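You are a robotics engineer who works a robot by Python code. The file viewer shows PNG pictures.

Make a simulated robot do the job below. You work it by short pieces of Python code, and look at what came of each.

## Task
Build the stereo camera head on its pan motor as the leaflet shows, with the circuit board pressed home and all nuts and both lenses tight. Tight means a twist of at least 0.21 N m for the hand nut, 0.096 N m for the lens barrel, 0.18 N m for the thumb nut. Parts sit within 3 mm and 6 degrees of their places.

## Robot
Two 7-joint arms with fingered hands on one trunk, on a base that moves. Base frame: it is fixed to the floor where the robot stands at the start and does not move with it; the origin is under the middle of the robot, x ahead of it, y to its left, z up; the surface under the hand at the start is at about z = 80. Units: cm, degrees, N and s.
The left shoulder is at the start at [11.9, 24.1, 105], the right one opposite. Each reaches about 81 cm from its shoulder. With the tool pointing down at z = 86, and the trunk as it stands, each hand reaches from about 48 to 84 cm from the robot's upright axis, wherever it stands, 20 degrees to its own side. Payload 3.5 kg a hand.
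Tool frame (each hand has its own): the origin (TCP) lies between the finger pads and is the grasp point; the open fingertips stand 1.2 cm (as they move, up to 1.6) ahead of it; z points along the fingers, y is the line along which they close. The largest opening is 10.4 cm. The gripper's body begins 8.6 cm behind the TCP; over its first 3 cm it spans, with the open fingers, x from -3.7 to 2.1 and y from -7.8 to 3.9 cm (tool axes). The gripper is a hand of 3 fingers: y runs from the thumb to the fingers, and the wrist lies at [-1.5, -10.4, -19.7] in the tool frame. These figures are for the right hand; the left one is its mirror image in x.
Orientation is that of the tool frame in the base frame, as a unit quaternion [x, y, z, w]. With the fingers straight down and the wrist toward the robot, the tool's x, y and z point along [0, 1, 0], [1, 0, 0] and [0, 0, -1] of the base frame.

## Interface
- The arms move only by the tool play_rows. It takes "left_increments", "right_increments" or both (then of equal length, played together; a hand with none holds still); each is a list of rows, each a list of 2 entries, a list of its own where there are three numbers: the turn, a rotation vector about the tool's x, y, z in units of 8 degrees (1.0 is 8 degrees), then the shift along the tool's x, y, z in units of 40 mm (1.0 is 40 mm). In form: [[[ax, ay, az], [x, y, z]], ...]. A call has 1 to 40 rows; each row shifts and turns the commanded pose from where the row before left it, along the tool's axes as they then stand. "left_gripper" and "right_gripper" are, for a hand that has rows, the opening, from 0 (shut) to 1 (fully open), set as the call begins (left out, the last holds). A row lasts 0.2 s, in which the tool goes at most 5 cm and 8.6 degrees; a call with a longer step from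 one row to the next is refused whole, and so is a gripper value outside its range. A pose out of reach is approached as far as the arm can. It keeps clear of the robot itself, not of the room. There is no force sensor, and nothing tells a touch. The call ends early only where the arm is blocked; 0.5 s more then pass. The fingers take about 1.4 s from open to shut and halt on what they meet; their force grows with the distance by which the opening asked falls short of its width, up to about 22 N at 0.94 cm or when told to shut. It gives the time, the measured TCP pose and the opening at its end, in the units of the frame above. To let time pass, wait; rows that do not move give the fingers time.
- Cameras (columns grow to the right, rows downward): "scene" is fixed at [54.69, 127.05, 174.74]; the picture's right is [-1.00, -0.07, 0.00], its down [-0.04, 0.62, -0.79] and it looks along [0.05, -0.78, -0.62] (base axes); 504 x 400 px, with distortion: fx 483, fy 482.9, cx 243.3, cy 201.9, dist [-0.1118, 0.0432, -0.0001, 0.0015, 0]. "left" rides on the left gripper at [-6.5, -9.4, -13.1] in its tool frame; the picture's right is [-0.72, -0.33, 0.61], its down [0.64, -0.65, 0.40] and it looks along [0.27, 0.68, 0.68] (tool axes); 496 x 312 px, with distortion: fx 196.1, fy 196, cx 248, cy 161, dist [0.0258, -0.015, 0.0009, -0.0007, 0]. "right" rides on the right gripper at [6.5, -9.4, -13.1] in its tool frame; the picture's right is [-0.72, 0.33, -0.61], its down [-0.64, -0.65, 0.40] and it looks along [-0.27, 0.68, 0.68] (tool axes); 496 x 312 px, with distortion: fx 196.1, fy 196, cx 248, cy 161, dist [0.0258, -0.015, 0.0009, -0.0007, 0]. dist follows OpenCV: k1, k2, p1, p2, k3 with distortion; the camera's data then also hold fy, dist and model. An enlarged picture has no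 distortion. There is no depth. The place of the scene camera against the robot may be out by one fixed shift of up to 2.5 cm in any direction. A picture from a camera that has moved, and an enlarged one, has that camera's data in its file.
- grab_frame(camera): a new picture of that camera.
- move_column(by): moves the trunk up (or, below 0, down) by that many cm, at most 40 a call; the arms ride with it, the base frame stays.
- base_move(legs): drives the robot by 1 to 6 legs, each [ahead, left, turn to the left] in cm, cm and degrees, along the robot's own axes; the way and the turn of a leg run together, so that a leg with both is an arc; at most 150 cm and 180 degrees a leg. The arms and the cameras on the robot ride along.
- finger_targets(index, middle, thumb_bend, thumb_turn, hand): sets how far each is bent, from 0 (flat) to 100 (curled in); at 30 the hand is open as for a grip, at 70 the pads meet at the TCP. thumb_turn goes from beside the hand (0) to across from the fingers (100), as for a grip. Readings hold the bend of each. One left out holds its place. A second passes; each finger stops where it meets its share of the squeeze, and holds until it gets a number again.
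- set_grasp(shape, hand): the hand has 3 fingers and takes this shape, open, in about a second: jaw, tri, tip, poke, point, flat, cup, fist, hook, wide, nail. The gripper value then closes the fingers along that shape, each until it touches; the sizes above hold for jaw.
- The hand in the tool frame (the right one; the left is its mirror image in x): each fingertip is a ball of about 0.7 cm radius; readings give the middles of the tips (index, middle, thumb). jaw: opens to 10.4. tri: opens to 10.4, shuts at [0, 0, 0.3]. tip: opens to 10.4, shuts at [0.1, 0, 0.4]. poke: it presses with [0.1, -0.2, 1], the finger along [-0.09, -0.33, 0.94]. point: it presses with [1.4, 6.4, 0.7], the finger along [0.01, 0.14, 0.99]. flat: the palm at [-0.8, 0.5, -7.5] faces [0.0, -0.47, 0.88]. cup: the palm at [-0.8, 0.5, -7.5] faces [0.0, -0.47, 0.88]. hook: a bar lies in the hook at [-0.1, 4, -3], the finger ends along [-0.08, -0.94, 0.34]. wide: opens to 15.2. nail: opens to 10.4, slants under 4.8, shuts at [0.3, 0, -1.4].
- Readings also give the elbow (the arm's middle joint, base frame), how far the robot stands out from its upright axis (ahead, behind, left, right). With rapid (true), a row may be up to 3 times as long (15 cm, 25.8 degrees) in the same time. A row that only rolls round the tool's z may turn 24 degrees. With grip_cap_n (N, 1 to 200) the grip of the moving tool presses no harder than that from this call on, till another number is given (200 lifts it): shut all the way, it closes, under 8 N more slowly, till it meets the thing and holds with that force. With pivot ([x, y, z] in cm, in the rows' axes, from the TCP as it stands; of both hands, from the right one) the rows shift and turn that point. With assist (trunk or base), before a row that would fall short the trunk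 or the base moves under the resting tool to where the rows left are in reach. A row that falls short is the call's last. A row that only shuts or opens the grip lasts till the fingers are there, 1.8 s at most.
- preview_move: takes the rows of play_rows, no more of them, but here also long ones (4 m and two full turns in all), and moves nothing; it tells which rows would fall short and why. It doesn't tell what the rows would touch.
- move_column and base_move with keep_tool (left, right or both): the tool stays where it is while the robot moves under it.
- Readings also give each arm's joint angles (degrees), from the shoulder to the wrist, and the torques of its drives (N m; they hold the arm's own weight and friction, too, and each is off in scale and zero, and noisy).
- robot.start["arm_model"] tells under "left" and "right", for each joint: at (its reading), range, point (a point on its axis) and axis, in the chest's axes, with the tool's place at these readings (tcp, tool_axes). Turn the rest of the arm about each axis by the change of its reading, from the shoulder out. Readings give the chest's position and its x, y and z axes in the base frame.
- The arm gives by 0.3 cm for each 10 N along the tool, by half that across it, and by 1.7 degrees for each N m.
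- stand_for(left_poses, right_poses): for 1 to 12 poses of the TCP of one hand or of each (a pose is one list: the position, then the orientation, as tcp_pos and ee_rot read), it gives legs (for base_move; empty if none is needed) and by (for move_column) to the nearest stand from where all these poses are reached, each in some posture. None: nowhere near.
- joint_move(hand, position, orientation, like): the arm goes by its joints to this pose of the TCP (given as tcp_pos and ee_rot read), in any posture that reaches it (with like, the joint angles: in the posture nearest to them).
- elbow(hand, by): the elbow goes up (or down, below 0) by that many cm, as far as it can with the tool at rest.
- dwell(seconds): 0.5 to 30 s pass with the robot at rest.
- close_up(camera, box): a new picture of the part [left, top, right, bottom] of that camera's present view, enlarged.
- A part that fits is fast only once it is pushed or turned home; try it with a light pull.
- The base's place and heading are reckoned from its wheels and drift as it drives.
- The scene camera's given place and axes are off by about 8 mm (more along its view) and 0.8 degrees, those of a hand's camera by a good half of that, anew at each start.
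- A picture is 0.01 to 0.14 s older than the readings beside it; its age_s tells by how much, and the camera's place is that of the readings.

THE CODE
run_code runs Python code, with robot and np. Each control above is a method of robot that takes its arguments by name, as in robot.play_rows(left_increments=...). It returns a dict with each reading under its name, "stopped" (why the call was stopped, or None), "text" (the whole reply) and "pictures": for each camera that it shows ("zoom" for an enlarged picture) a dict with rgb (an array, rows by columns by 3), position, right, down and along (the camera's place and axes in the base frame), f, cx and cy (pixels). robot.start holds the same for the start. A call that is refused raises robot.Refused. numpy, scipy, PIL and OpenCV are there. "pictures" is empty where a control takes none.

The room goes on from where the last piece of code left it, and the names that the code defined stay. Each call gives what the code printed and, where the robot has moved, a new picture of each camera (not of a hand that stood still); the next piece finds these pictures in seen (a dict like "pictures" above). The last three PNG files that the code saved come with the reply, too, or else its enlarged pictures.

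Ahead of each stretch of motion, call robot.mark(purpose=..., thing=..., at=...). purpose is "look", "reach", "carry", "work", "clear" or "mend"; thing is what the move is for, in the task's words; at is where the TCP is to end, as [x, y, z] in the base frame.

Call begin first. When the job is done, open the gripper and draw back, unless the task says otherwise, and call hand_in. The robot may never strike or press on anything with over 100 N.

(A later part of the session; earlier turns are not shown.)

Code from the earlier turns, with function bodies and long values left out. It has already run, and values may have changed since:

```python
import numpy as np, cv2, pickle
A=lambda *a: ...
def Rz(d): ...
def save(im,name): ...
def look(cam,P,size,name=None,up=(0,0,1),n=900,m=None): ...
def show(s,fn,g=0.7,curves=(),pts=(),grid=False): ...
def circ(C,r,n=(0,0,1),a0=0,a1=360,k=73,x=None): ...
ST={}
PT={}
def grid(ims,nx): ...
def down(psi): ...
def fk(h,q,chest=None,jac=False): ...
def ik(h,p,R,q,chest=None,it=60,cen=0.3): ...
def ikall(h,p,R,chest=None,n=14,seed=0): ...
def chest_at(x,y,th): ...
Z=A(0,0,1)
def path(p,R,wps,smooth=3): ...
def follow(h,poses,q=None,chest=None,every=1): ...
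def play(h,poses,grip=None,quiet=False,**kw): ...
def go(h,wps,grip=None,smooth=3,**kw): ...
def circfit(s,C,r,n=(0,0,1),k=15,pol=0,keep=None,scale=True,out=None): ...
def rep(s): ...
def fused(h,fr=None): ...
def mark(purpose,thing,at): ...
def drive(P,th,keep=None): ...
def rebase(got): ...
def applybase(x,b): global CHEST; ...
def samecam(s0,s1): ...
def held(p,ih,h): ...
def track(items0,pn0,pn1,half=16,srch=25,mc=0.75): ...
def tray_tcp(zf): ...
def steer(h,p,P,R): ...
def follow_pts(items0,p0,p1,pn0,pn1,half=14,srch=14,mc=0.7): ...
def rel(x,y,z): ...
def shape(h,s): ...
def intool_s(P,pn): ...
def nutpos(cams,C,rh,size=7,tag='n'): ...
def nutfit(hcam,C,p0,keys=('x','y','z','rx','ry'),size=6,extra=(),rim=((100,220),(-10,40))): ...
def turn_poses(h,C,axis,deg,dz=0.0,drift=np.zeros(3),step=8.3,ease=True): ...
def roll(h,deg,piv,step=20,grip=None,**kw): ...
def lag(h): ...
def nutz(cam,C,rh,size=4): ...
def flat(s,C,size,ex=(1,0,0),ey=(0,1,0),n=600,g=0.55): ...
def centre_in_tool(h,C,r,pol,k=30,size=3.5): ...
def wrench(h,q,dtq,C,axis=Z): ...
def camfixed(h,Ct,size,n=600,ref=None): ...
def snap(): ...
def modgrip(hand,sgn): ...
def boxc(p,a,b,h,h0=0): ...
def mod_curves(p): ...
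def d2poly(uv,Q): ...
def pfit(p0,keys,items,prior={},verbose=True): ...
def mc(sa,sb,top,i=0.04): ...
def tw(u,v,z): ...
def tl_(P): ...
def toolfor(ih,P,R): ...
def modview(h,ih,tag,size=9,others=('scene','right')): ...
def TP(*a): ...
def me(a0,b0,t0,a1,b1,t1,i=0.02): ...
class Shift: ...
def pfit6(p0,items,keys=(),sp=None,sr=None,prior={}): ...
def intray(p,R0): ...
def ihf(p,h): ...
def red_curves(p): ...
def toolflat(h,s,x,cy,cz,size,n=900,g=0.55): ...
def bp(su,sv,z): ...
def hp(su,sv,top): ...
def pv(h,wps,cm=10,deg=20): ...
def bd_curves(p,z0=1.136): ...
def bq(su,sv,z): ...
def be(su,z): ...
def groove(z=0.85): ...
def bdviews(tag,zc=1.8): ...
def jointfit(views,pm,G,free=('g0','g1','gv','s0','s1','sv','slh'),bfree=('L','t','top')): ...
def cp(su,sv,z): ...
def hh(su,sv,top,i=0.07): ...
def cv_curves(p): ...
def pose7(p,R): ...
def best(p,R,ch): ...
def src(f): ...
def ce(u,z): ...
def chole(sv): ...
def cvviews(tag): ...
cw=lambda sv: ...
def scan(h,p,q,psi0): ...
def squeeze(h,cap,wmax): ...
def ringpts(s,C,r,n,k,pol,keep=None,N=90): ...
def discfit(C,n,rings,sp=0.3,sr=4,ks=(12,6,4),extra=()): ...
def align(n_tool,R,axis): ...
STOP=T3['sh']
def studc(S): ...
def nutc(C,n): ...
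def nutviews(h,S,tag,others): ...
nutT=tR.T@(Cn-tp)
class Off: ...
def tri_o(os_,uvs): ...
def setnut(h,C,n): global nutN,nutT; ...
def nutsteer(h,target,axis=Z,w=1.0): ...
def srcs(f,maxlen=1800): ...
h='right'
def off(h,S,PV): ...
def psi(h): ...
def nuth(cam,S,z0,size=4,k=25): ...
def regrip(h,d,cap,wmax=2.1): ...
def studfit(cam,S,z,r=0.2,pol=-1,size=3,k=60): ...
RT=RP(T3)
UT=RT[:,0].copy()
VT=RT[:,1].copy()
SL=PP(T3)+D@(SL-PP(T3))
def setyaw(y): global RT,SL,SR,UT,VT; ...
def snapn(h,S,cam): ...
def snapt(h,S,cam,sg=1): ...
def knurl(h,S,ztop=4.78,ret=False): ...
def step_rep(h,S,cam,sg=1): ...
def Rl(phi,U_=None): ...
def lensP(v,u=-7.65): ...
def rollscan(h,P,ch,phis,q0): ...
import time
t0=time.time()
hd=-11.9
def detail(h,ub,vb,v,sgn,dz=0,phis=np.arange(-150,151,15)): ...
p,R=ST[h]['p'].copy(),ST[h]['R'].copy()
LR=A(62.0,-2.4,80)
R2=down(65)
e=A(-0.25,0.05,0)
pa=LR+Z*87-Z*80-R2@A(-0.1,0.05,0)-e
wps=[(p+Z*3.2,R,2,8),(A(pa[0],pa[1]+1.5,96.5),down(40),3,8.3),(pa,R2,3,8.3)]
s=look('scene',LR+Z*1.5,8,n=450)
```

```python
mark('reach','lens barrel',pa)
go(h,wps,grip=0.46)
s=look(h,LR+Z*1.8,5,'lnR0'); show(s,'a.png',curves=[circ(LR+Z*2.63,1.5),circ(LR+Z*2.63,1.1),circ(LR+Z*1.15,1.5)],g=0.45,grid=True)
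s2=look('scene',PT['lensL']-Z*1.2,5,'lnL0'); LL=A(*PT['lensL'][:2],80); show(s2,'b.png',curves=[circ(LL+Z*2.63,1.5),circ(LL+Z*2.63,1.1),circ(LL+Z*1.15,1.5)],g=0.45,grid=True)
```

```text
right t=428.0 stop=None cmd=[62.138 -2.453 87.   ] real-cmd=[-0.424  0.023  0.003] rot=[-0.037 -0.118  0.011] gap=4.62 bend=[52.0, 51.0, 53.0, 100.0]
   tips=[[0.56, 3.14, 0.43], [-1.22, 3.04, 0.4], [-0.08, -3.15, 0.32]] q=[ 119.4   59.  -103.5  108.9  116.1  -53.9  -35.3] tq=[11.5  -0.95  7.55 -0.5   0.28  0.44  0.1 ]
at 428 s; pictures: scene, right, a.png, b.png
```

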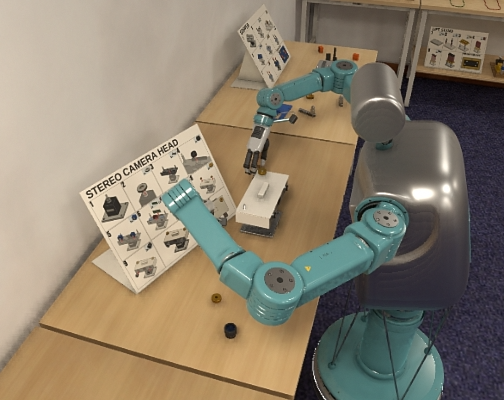

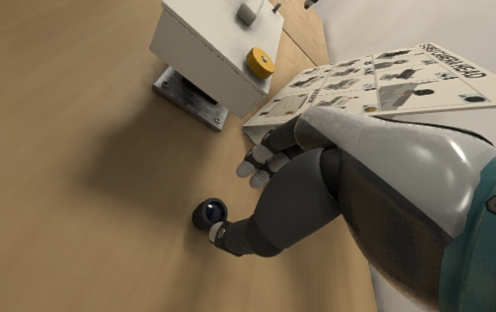

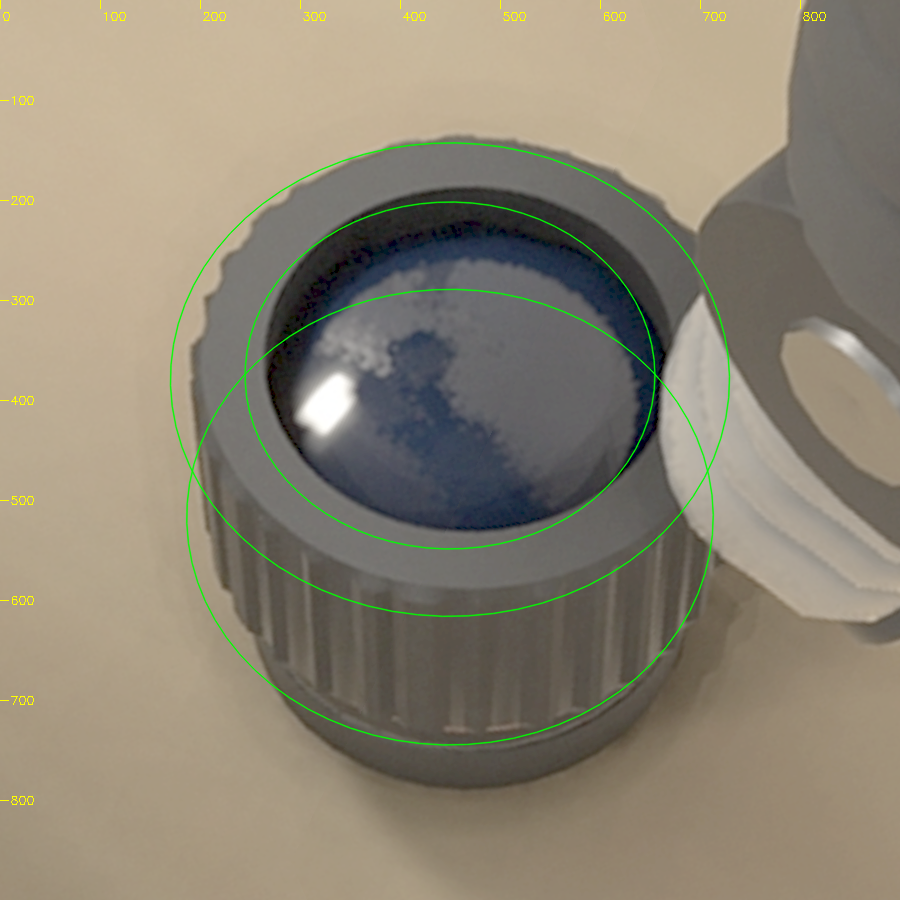

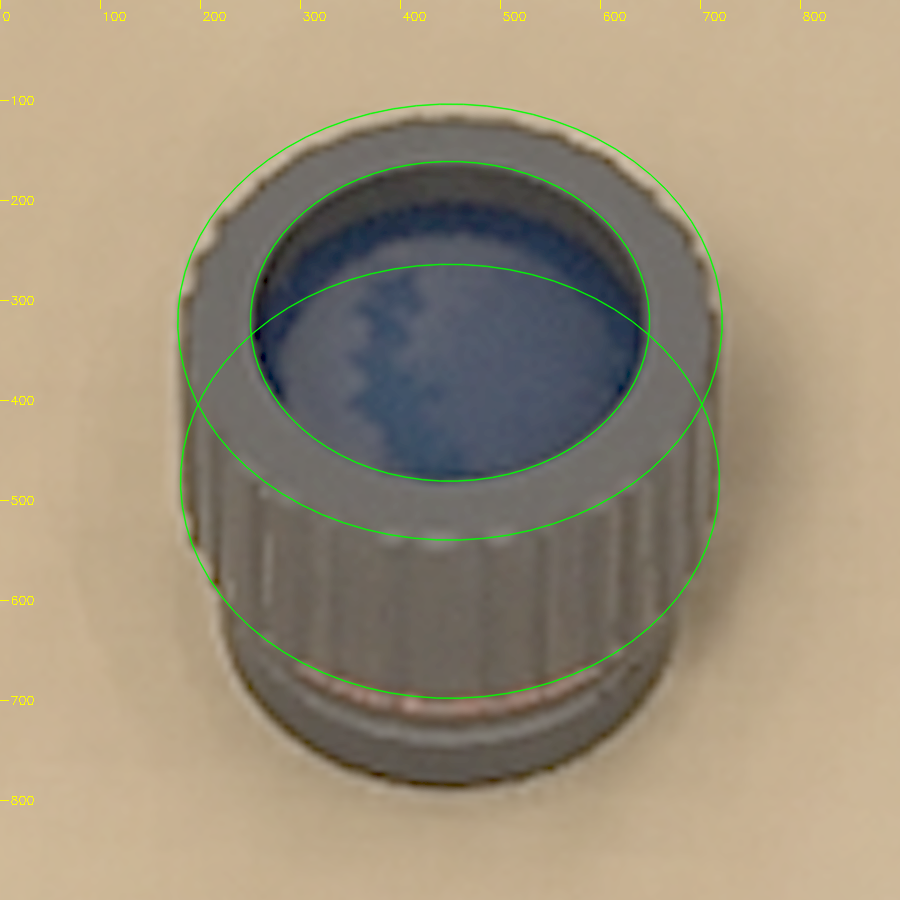

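```python
uv=circfit(s2,LL+Z*2.63,1.085,k=15,pol=1); print(s2.onz(uv,82.63),rep(s2))
for r_,z_ in((1.27,0.0),):
    uv=circfit(s2,LL+Z*z_,r_,k=15,pol=1,scale=False,keep=None); print(rep(s2))
t,im=centre_in_tool(h,LR+Z*2.63,1.085,1,k=20,size=5)
p,R=ST[h]['p'].copy(),ST[h]['R'].copy(); pf,Rf=fused(h)
Cw=pf+Rf@t; print('lens',Cw)
tgt=Cw-Rf@A(-0.13,0.03,0); tgt[2]=82.32
p2=p+(tgt-pf); print(p2)
mark('reach','lens barrel',p2)
go(h,[(A(p2[0],p2[1],84.5),R,1.5),(p2,R,0.8)])
t,im=centre_in_tool(h,Cw,1.085,1,k=20,size=5); save(im,'a.png')
```

```text
[64.543 57.846 82.63 ] r=1.091 mad=0.17 inl=0.98 shift=[-0.4  1.6]
r=1.270 mad=0.89 inl=0.59 shift=[1.4 5.1]
  in tool [-0.372  0.17   4.374] r=1.095 mad=0.11 inl=0.93 shift=[ 9.  -7.5]
lens [62.133 -2.436 82.63 ]
[62.426 -2.431 82.317]
right t=429.8 stop=None cmd=[62.426 -2.431 82.317] real-cmd=[-0.252  0.02  -0.071] rot=[-0.056 -0.096 -0.03 ] gap=4.62 bend=[52.0, 51.0, 53.0, 100.0]
   tips=[[0.56, 3.14, 0.43], [-1.22, 3.04, 0.4], [-0.08, -3.15, 0.32]] q=[ 113.2   58.  -104.7  107.7  112.5  -48.9  -37.3] tq=[12.02 -0.24  7.77 -0.11  0.31  0.4   0.03]
  in tool [ 0.003 -0.037 -0.384] r=1.103 mad=0.08 inl=0.96 shift=[ 1.4 -1. ]
at 430 s; pictures: scene, right, a.png
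```

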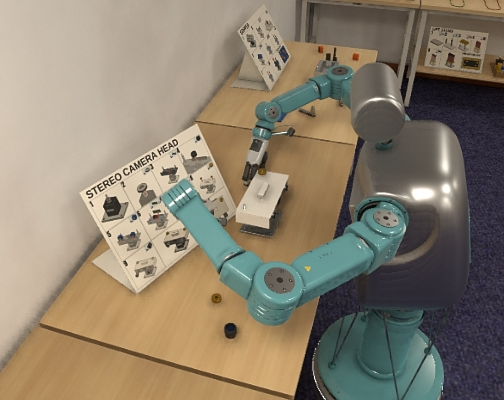

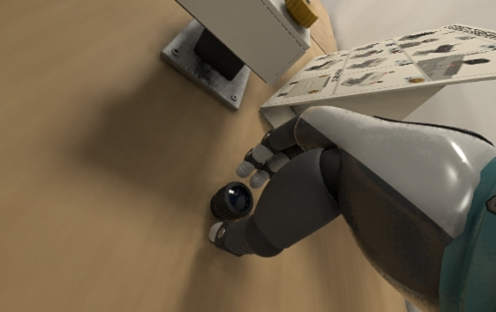

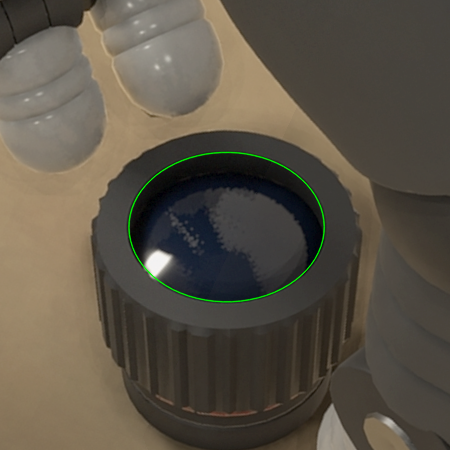

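```python
squeeze(h,10,2.6)
p,R=ST[h]['p'].copy(),ST[h]['R'].copy()
t,im=centre_in_tool(h,Cw,1.09,1,k=25,size=5)
pw=A(61.0,-5.0,96.0)
mark('carry','lens barrel',pw)
go(h,[(p+Z*3,R,1.2),(pw,R,3)])
pf,Rf=fused(h); t2,im2=centre_in_tool(h,pf+Rf@t,1.09,1,k=25,size=5)
s2=look('scene',pf-Z*0.8,6,n=450); s3=look('left',pf-Z*0.8,6,n=450); s4=look('right',SL+Z*4.5,6,n=450)
save(grid([im,im2,show(s2,None,g=.5),show(s3,None,g=.5),show(s4,None,g=.5,curves=studc(SL))],3),'a.png')
```

```text
right t=431.4 stop=None cmd=[62.426 -2.431 82.317] real-cmd=[-0.247  0.016 -0.057] rot=[-0.058 -0.109 -0.031] gap=2.28 bend=[60.0, 62.0, 60.0, 100.0]
   tips=[[0.6, 1.86, 0.42], [-1.12, 1.65, 0.42], [-0.01, -2.03, 0.29]] q=[ 113.2   58.  -104.7  107.7  112.5  -48.9  -37.3] tq=[11.86  0.16  7.73  0.04  0.34  0.37  0.05]
  in tool [-0.01   0.118 -0.37 ] r=1.090 mad=0.62 inl=0.93 shift=[ -4.5 -10.7]
right t=433.6 stop=None cmd=[61. -5. 96.] real-cmd=[-0.186  0.189  0.022] rot=[-0.009 -0.068 -0.082] gap=2.32 bend=[61.0, 63.0, 61.0, 100.0]
   tips=[[0.6, 1.86, 0.42], [-1.04, 1.57, 0.32], [-0.01, -2.03, 0.29]] q=[127.   61.  -96.9 104.9 123.3 -67.4 -35.2] tq=[11.96 -1.87  7.9  -0.84  0.38  0.32  0.07]
  in tool [-0.029  0.145 -0.37 ] r=1.113 mad=0.61 inl=0.86 shift=[ 0.3 -2.2]
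at 434 s; pictures: scene, right, a.png
```

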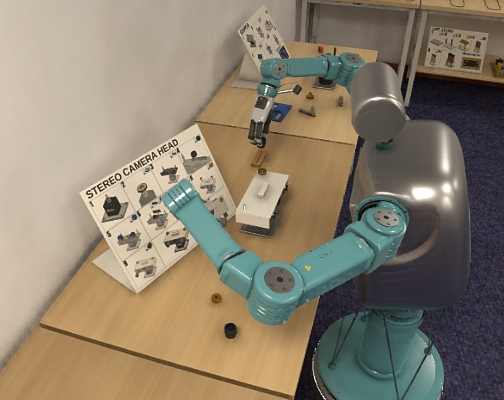

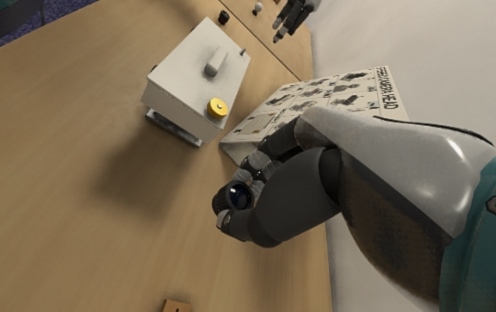

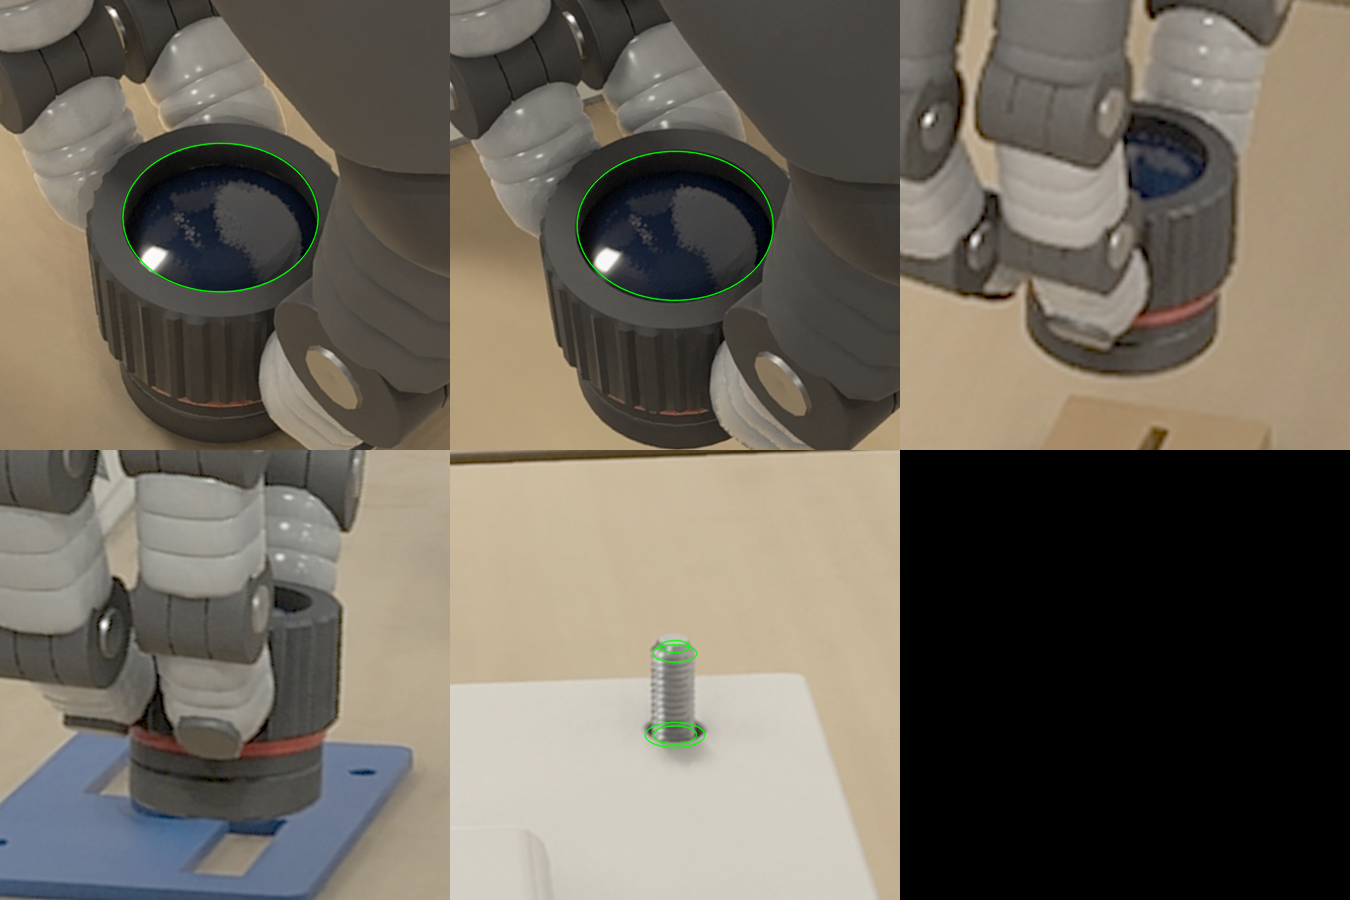

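```python
tR_lens=t2.copy()
h='left'; TN=A(*PT['tnL'][:2],80)
p,R=ST[h]['p'].copy(),ST[h]['R'].copy(); R2=down(-35); e=A(-0.27,-0.05,0)
pa=TN+Z*4.5-R2@A(0.15,0.05,0)-e
wps=[(pa+A(0.5,-1.2,3),down(-50),3,8.3),(pa,R2,2,8.3)]
pv(h,wps)
o=scan(h,SL+Z*5.3,ST[h]['q'],-95)
mark('reach','thumb nut',pa)
shape(h,'jaw'); go(h,wps,grip=0.38)
t,im=centre_in_tool(h,TN+Z*1.13,0.335,1,k=35,size=4); save(im,'a.png')
```

```text
4 every row is in reach
left fingertips at the last pose, as now bent (base frame): [[71.8, 46.2, 84.1], [69.5, 48.9, 89.2], [66.8, 49.7, 84.2]]
left {-200: 4, -185: 8, -170: 13, -155: 18, -140: 24, -125: 31, -110: 38, -95: 31, -80: 25, -65: 19, -50: 15, -35: 13, -20: 13, -5: 16, 10: 20, 25: 20, 40: 19, 55: 18, 70: 13, 85: 6}
left t=437.2 stop=None cmd=[69.353 47.537 84.5  ] real-cmd=[-0.271 -0.034 -0.06 ] rot=[0.225 0.08  0.033] gap=3.97 bend=[55.0, 54.0, 55.0, 100.0]
   tips=[[-0.6, 2.63, 0.41], [1.06, 2.71, 0.41], [-0.04, -2.83, 0.3]] q=[103.7  86.1 -89.7 129.5  73.7 -54.4  25.2] tq=[ 6.41  0.24  4.97  0.23 -0.3   0.68 -0.14]
  in tool [0.135 0.031 3.31 ] r=0.338 mad=0.06 inl=1.00 shift=[-3.2  2.4]
at 437 s; pictures: scene, left, a.png
```

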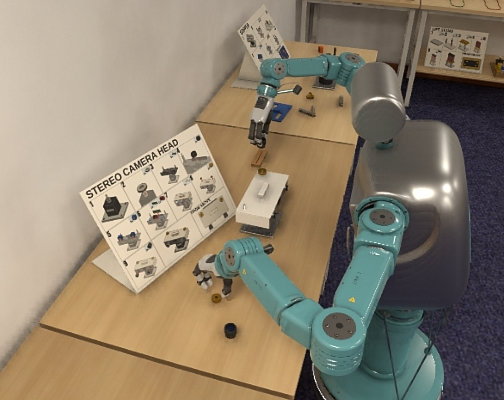

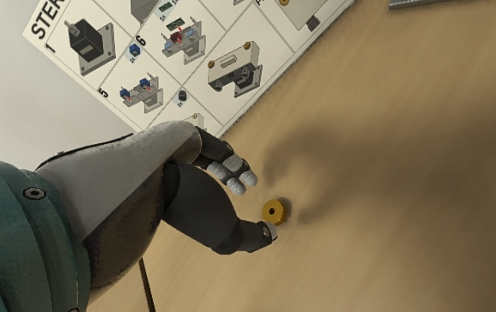

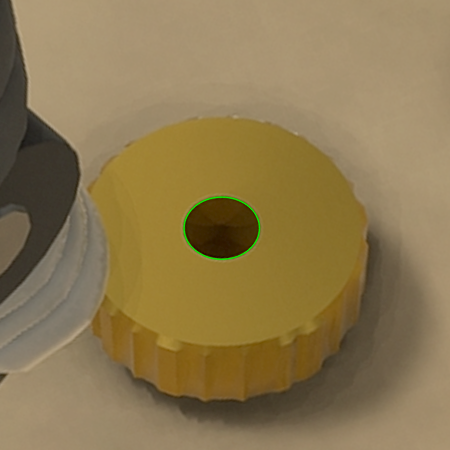

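```python
p,R=ST[h]['p'].copy(),ST[h]['R'].copy()
p2=A(p[0],p[1],81.33)
mark('reach','thumb nut',p2)
go(h,[(p2+Z*0.8,R,1.2),(p2,R,0.4)])
t,im=centre_in_tool(h,TN+Z*1.13,0.335,1,k=35,size=4)
squeeze(h,10,2.0)
t1,im1=centre_in_tool(h,TN+Z*1.13,0.335,1,k=35,size=4); save(grid([im,im1],2),'a.png')
```

```text
left t=438.7 stop=None cmd=[69.353 47.537 81.33 ] real-cmd=[-0.3   -0.109  0.025] rot=[ 0.162  0.106 -0.01 ] gap=3.97 bend=[55.0, 54.0, 55.0, 100.0]
   tips=[[-0.6, 2.63, 0.41], [1.06, 2.71, 0.41], [-0.04, -2.83, 0.3]] q=[ 99.5  85.6 -92.1 128.9  68.2 -49.7  27.1] tq=[ 6.12  0.    4.86  0.45 -0.49  0.69 -0.06]
  in tool [0.179 0.029 0.226] r=0.338 mad=0.07 inl=1.00 shift=[2.2 2.3]
left t=440.1 stop=None cmd=[69.353 47.537 81.33 ] real-cmd=[-0.31  -0.086  0.018] rot=[ 0.206  0.129 -0.001] gap=1.93 bend=[64.0, 64.0, 62.0, 100.0]
   tips=[[-0.57, 1.54, 0.37], [1.19, 1.53, 0.3], [-0.07, -1.92, 0.32]] q=[ 99.5  85.6 -92.1 128.9  68.2 -49.8  27.1] tq=[ 6.23  0.74  4.86  0.67 -0.45  0.7  -0.11]
  in tool [ 0.218 -0.082  0.226] r=0.341 mad=0.14 inl=1.00 shift=[-8.7  8.1]
at 440 s; pictures: scene, left, a.png
```

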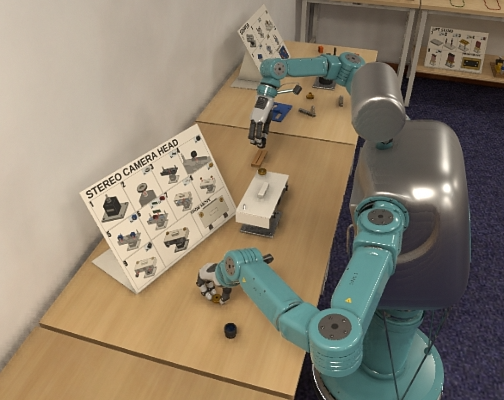

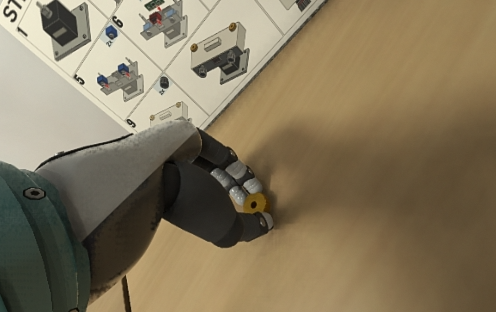

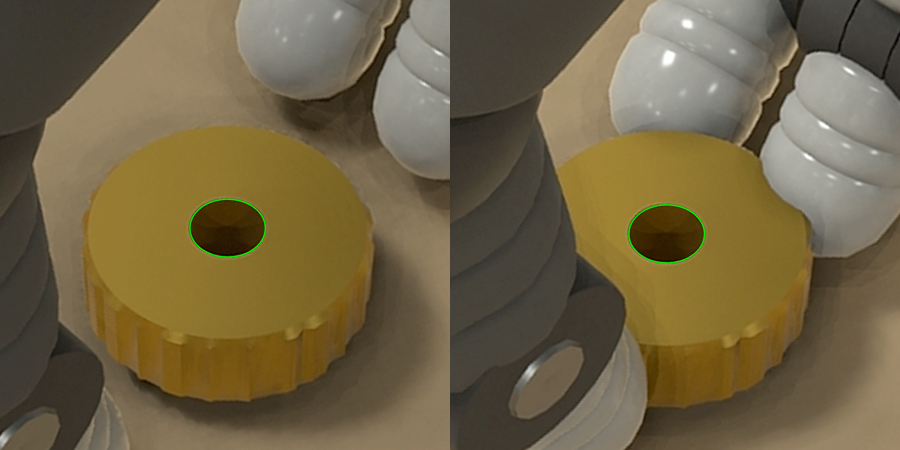

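```python
p,R=ST[h]['p'].copy(),ST[h]['R'].copy()
mark('carry','thumb nut',SL+Z*7)
go(h,[(p+Z*2.0,R,0.7)])
pf,Rf=fused(h); Cn=pf+Rf@t1
s=look(h,Cn,4.5,'tnL1l'); s2=look('scene',Cn,4.5,'tnL1s')
t2,im2=centre_in_tool(h,Cn,0.335,1,k=35,size=4)
show(s,'a.png',curves=nutc(Cn,Z),g=0.6,grid=True); show(s2,'b.png',curves=nutc(Cn,Z),g=0.6,grid=True)
```

```text
left t=441.6 stop=None cmd=[69.353 47.537 83.33 ] real-cmd=[-0.287 -0.067  0.023] rot=[ 0.157  0.12  -0.026] gap=1.74 bend=[64.0, 64.0, 62.0, 100.0]
   tips=[[-0.62, 1.45, 0.34], [1.16, 1.52, 0.42], [0.04, -1.82, 0.21]] q=[101.4  86.  -89.7 129.4  71.9 -52.8  25.7] tq=[ 7.21  0.22  5.43  0.59 -0.33  0.57 -0.11]
  in tool [ 0.228 -0.034  0.226] r=0.337 mad=0.39 inl=1.00 shift=[ 2.4 -4.1]
at 442 s; pictures: scene, left, a.png, b.png
```

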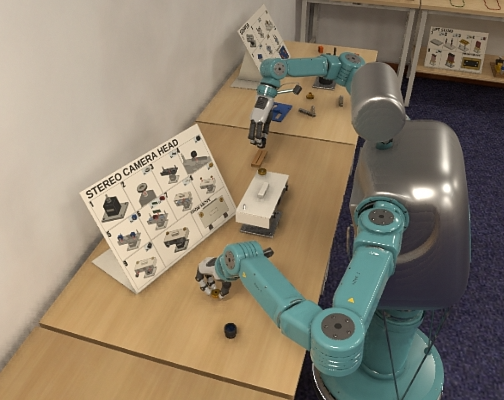

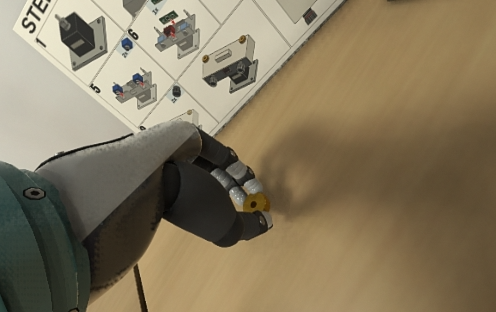

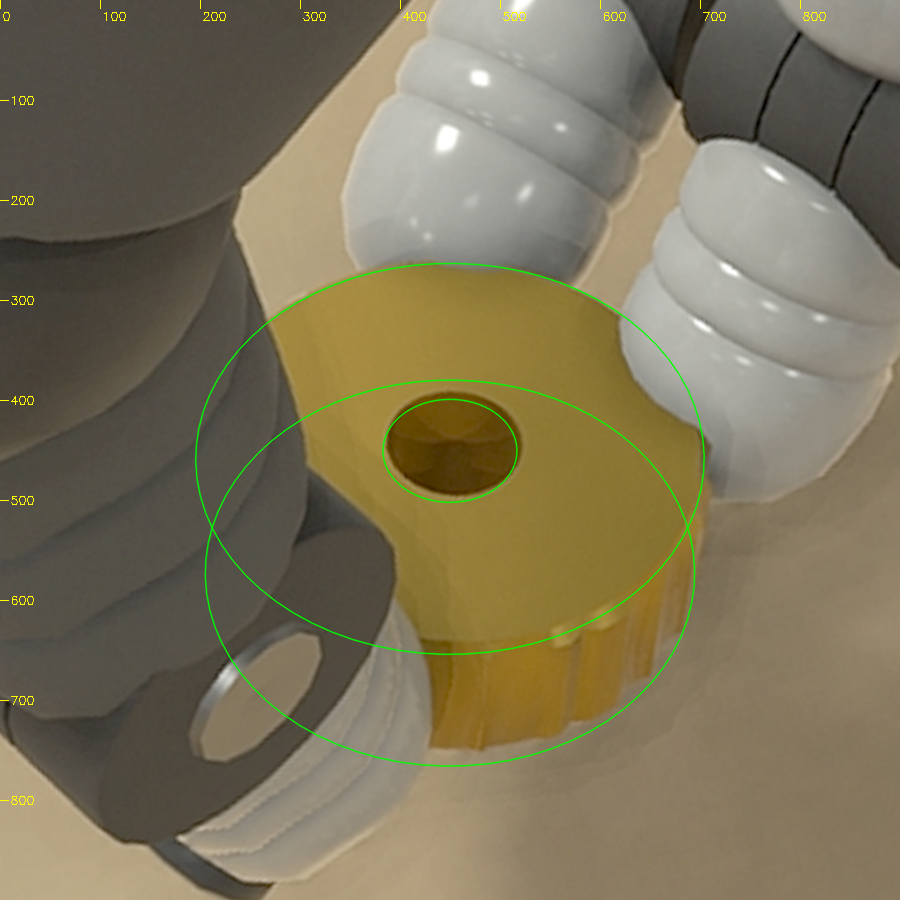

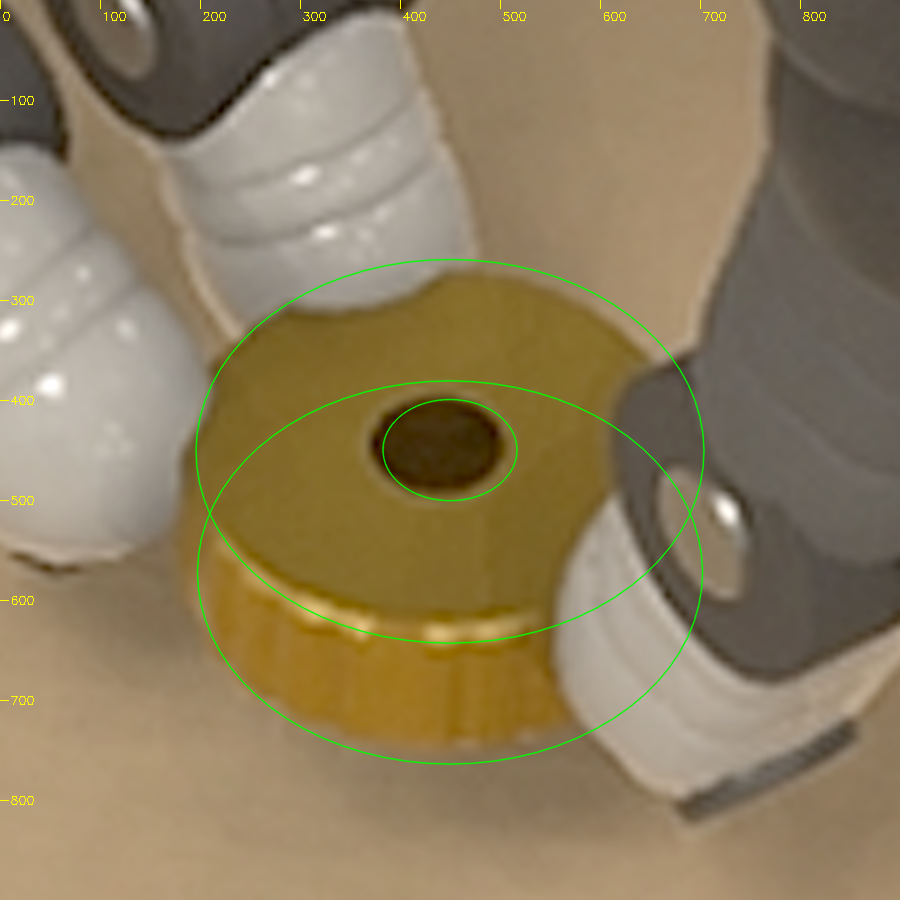

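```python
C1,n1=discfit(Cn,Z,[(s,0.335,0,1,None,0.5),(s2,0.335,0,1,None,0.8)],ks=(14,8,5))
setnut(h,pf+Rf@t2,Z); print(nutT)
p,R=ST[h]['p'].copy(),ST[h]['R'].copy(); R2=down(60); e=A(-0.27,-0.05,0)
pt=SL+Z*(STOP+1.13+0.6)-R2@nutT-e
wps=[(A(68.3,43,94),down(-15),3.5,8.3),(pt+A(0.3,1.5,2),down(52),3.5,8.3),(pt,R2,1.2,8.3)]
pv(h,wps)
fo=follow(h,path(p,R,wps),every=4)
```

```text
disc [69.185 47.674 83.112] n [-0.021 -0.055  0.998] sd [0.001 0.001 0.002 0.242 0.268] med 0.674660344654727
[ 0.228 -0.034  0.226]
7 every row is in reach
left fingertips at the last pose, as now bent (base frame): [[65.5, 25.8, 94.5], [64.1, 26.7, 94.5], [63.4, 23.3, 94.6]]
  own IK: worst err 0.00, least margin 9, end q [ 148.    4. -117.  100.  113.  -98.  151.]
at 442 s; pictures: scene
```

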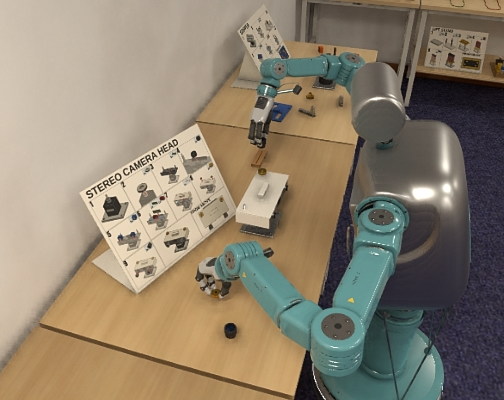

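```python
nutN=Rf.T@n1
go(h,wps)
Cn,nn,out=nutviews(h,SL,'tnL2',('scene','right')); print(tl_(Cn)-tl_(SL),nn)
```

```text
left t=445.8 stop=None cmd=[64.298 24.518 95.015] real-cmd=[-0.166 -0.18  -0.106] rot=[ 0.082 -0.079 -0.016] gap=1.63 bend=[64.0, 64.0, 63.0, 100.0]
   tips=[[-0.71, 1.39, 0.41], [1.16, 1.52, 0.42], [0.04, -1.82, 0.21]] q=[ 144.2    5.  -113.1  100.5  110.1 -101.7  153.6] tq=[11.93  2.3   3.92 -2.25 -0.63 -0.62 -0.13]
[[ 0.132 -0.102  6.539]] [ 0.053 -0.019  0.998]
at 446 s; pictures: scene, left, a.png, b.png, c.png
```

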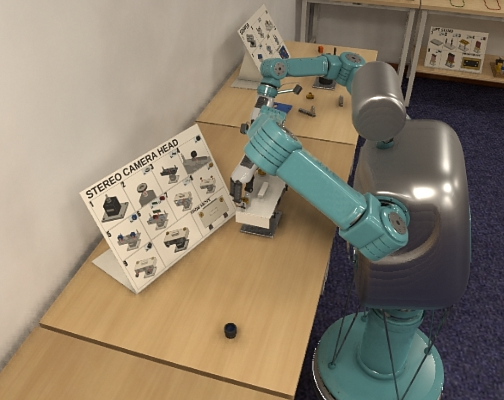

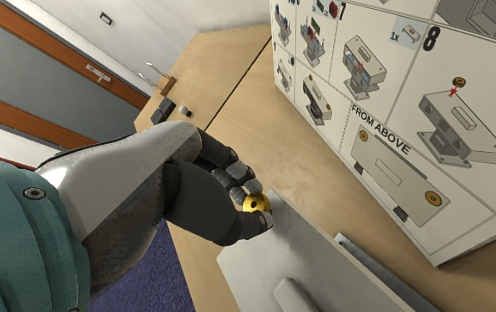

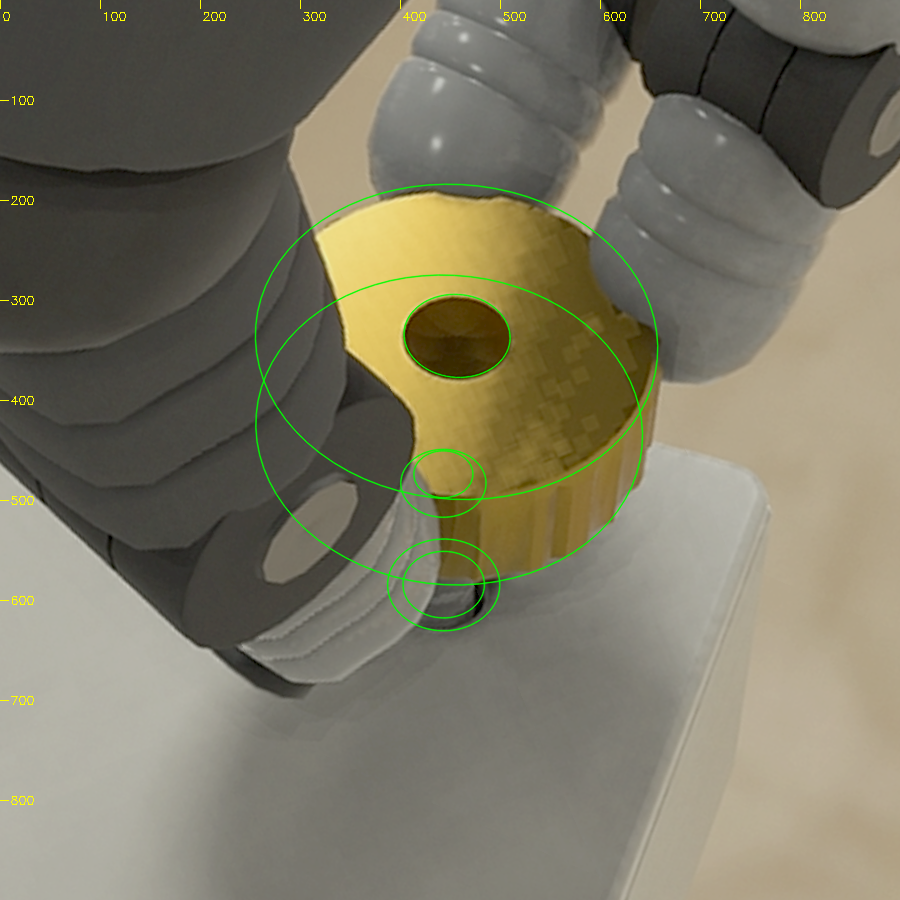

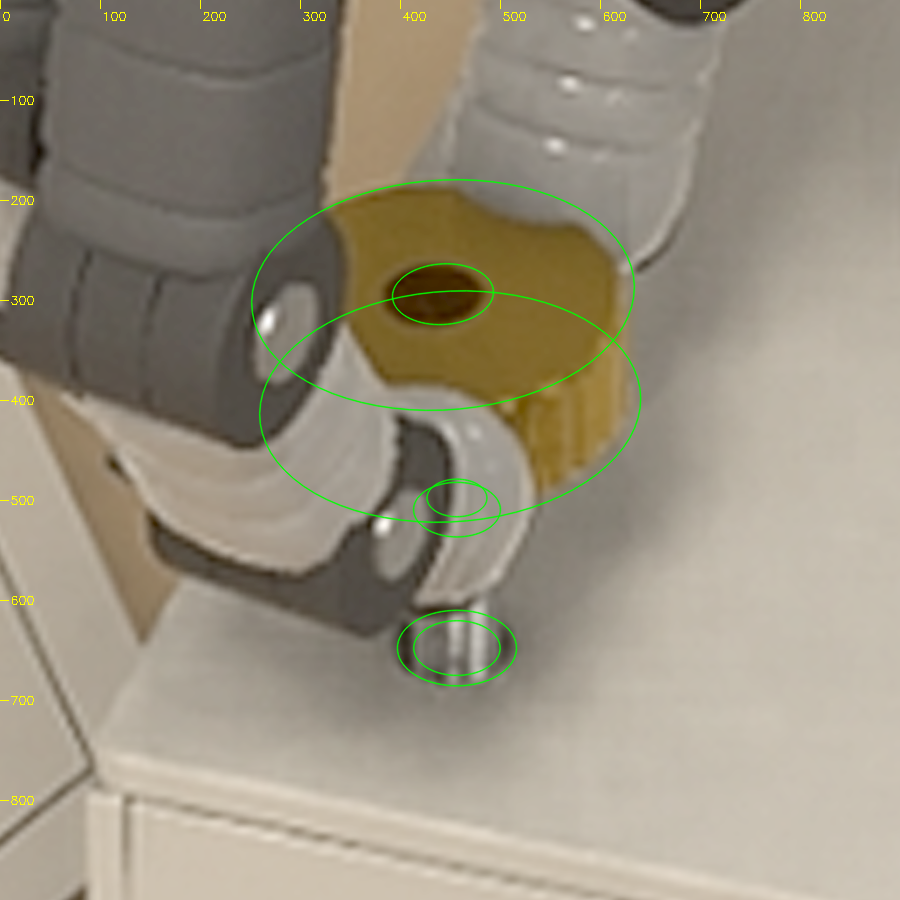

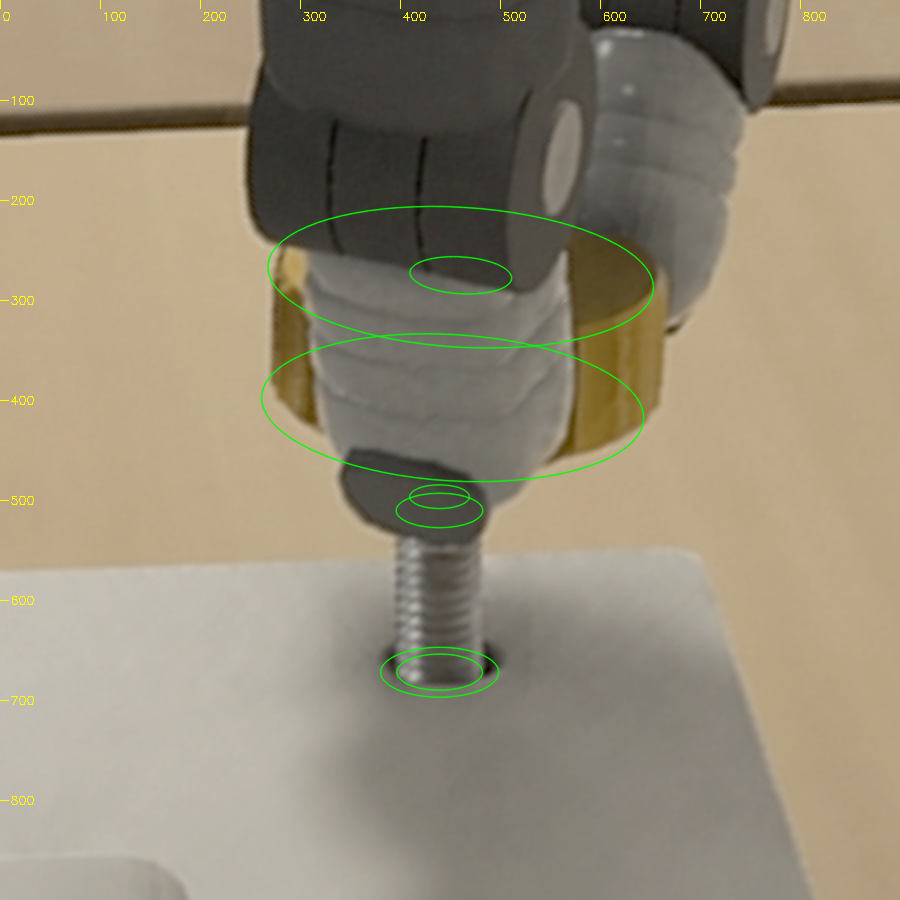

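```python
s,s2,s3=out; B=SL+Z*3.62
print([np.round(x.proj(B)) for x in out])
o1=Off(s,B,(440,582)); o2=Off(s2,B,(455,648)); o3=Off(s3,B,(438,666))
for o in (o1,o2,o3): print(o.cam,(o.ray(A(450,450))[1])@RT)
X,e=tri_o([o1,o2],[(457,337),(435,294)]); print(tl_(X)-tl_(SL),e, o3.proj(X))
C1,n1=discfit(X,Z,[(o1,0.335,0,1,None,0.5),(o2,0.335,0,1,None,0.8)],ks=(14,8,5)); print(tl_(C1)-tl_(SL),n1@RT)
show(o3,'a.png',curves=studc(SL)+nutc(C1,n1),g=0.6,grid=True)
```

```text
[array([443., 584.]), array([456., 647.]), array([439., 672.])]
left [-0.208  0.577 -0.79 ]
scene [ 0.247 -0.74  -0.626]
right [ 0.09   0.917 -0.389]
[[ 0.17  -0.111  6.523]] [0.007, 0.007] [465.14  272.269]
  disc [63.947 24.406 94.665] n [ 0.031 -0.023  0.999] sd [0.001 0.001 0.002 0.43  0.291] med 0.8056790586296605
[[ 0.163 -0.112  6.521]] [ 0.035 -0.015  0.999]
at 446 s; pictures: a.png
```

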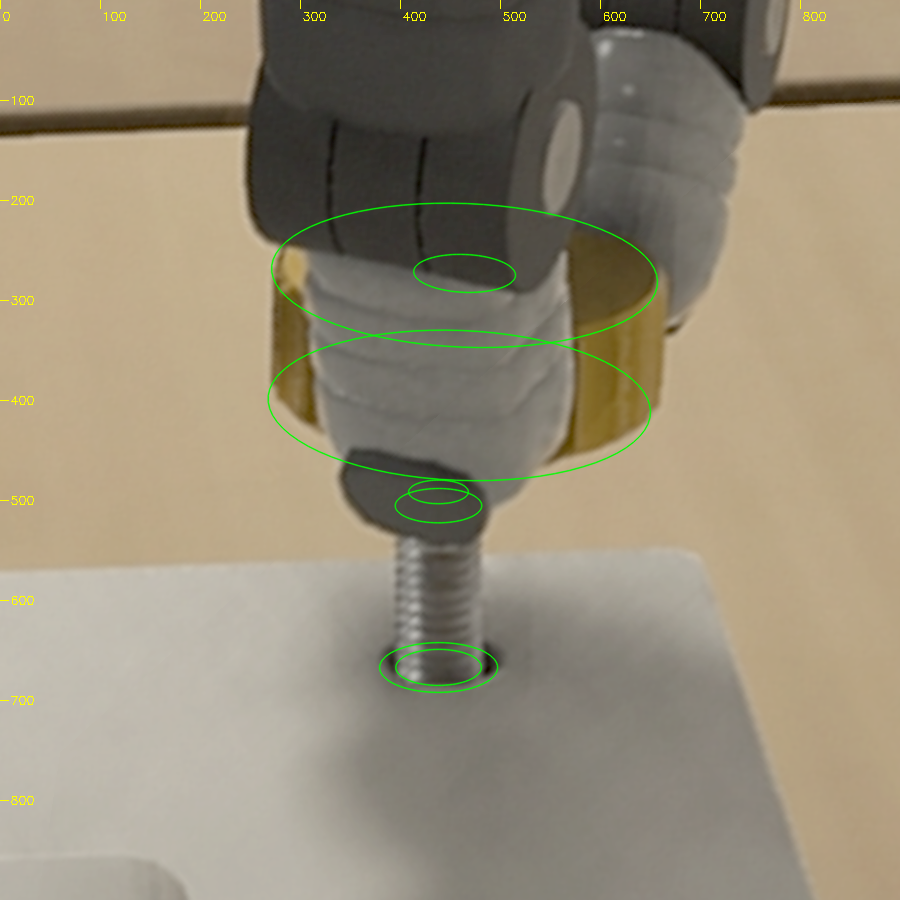

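```python
setnut(h,C1+UT*0.015,Z); p,R=ST[h]['p'].copy(),ST[h]['R'].copy()
d=-UT*0.18+VT*0.11
mark('carry','thumb nut',p+d-Z*1.3)
play(h,[(p+d*0.6-Z*0.08,R),(p+d-Z*0.16,R),(p+d-Z*0.22,R)])
Cn,nn,out=nutviews(h,SL,'tnL3',('scene','right')); print(tl_(Cn)-tl_(SL),nn)
```

```text
left t=446.4 stop=None cmd=[64.149 24.667 94.795] real-cmd=[-0.225 -0.205  0.009] rot=[ 0.001 -0.1   -0.024] gap=1.63 bend=[64.0, 64.0, 63.0, 100.0]
   tips=[[-0.71, 1.39, 0.41], [1.16, 1.52, 0.42], [0.04, -1.82, 0.21]] q=[ 144.2    5.3 -113.1  101.2  110.1 -101.5  154. ] tq=[11.6   2.08  3.49 -2.49 -0.61 -0.52 -0.11]
[[-0.053 -0.04   6.415]] [-0.     0.001  1.   ]
at 446 s; pictures: scene, a.png, b.png, c.png
```

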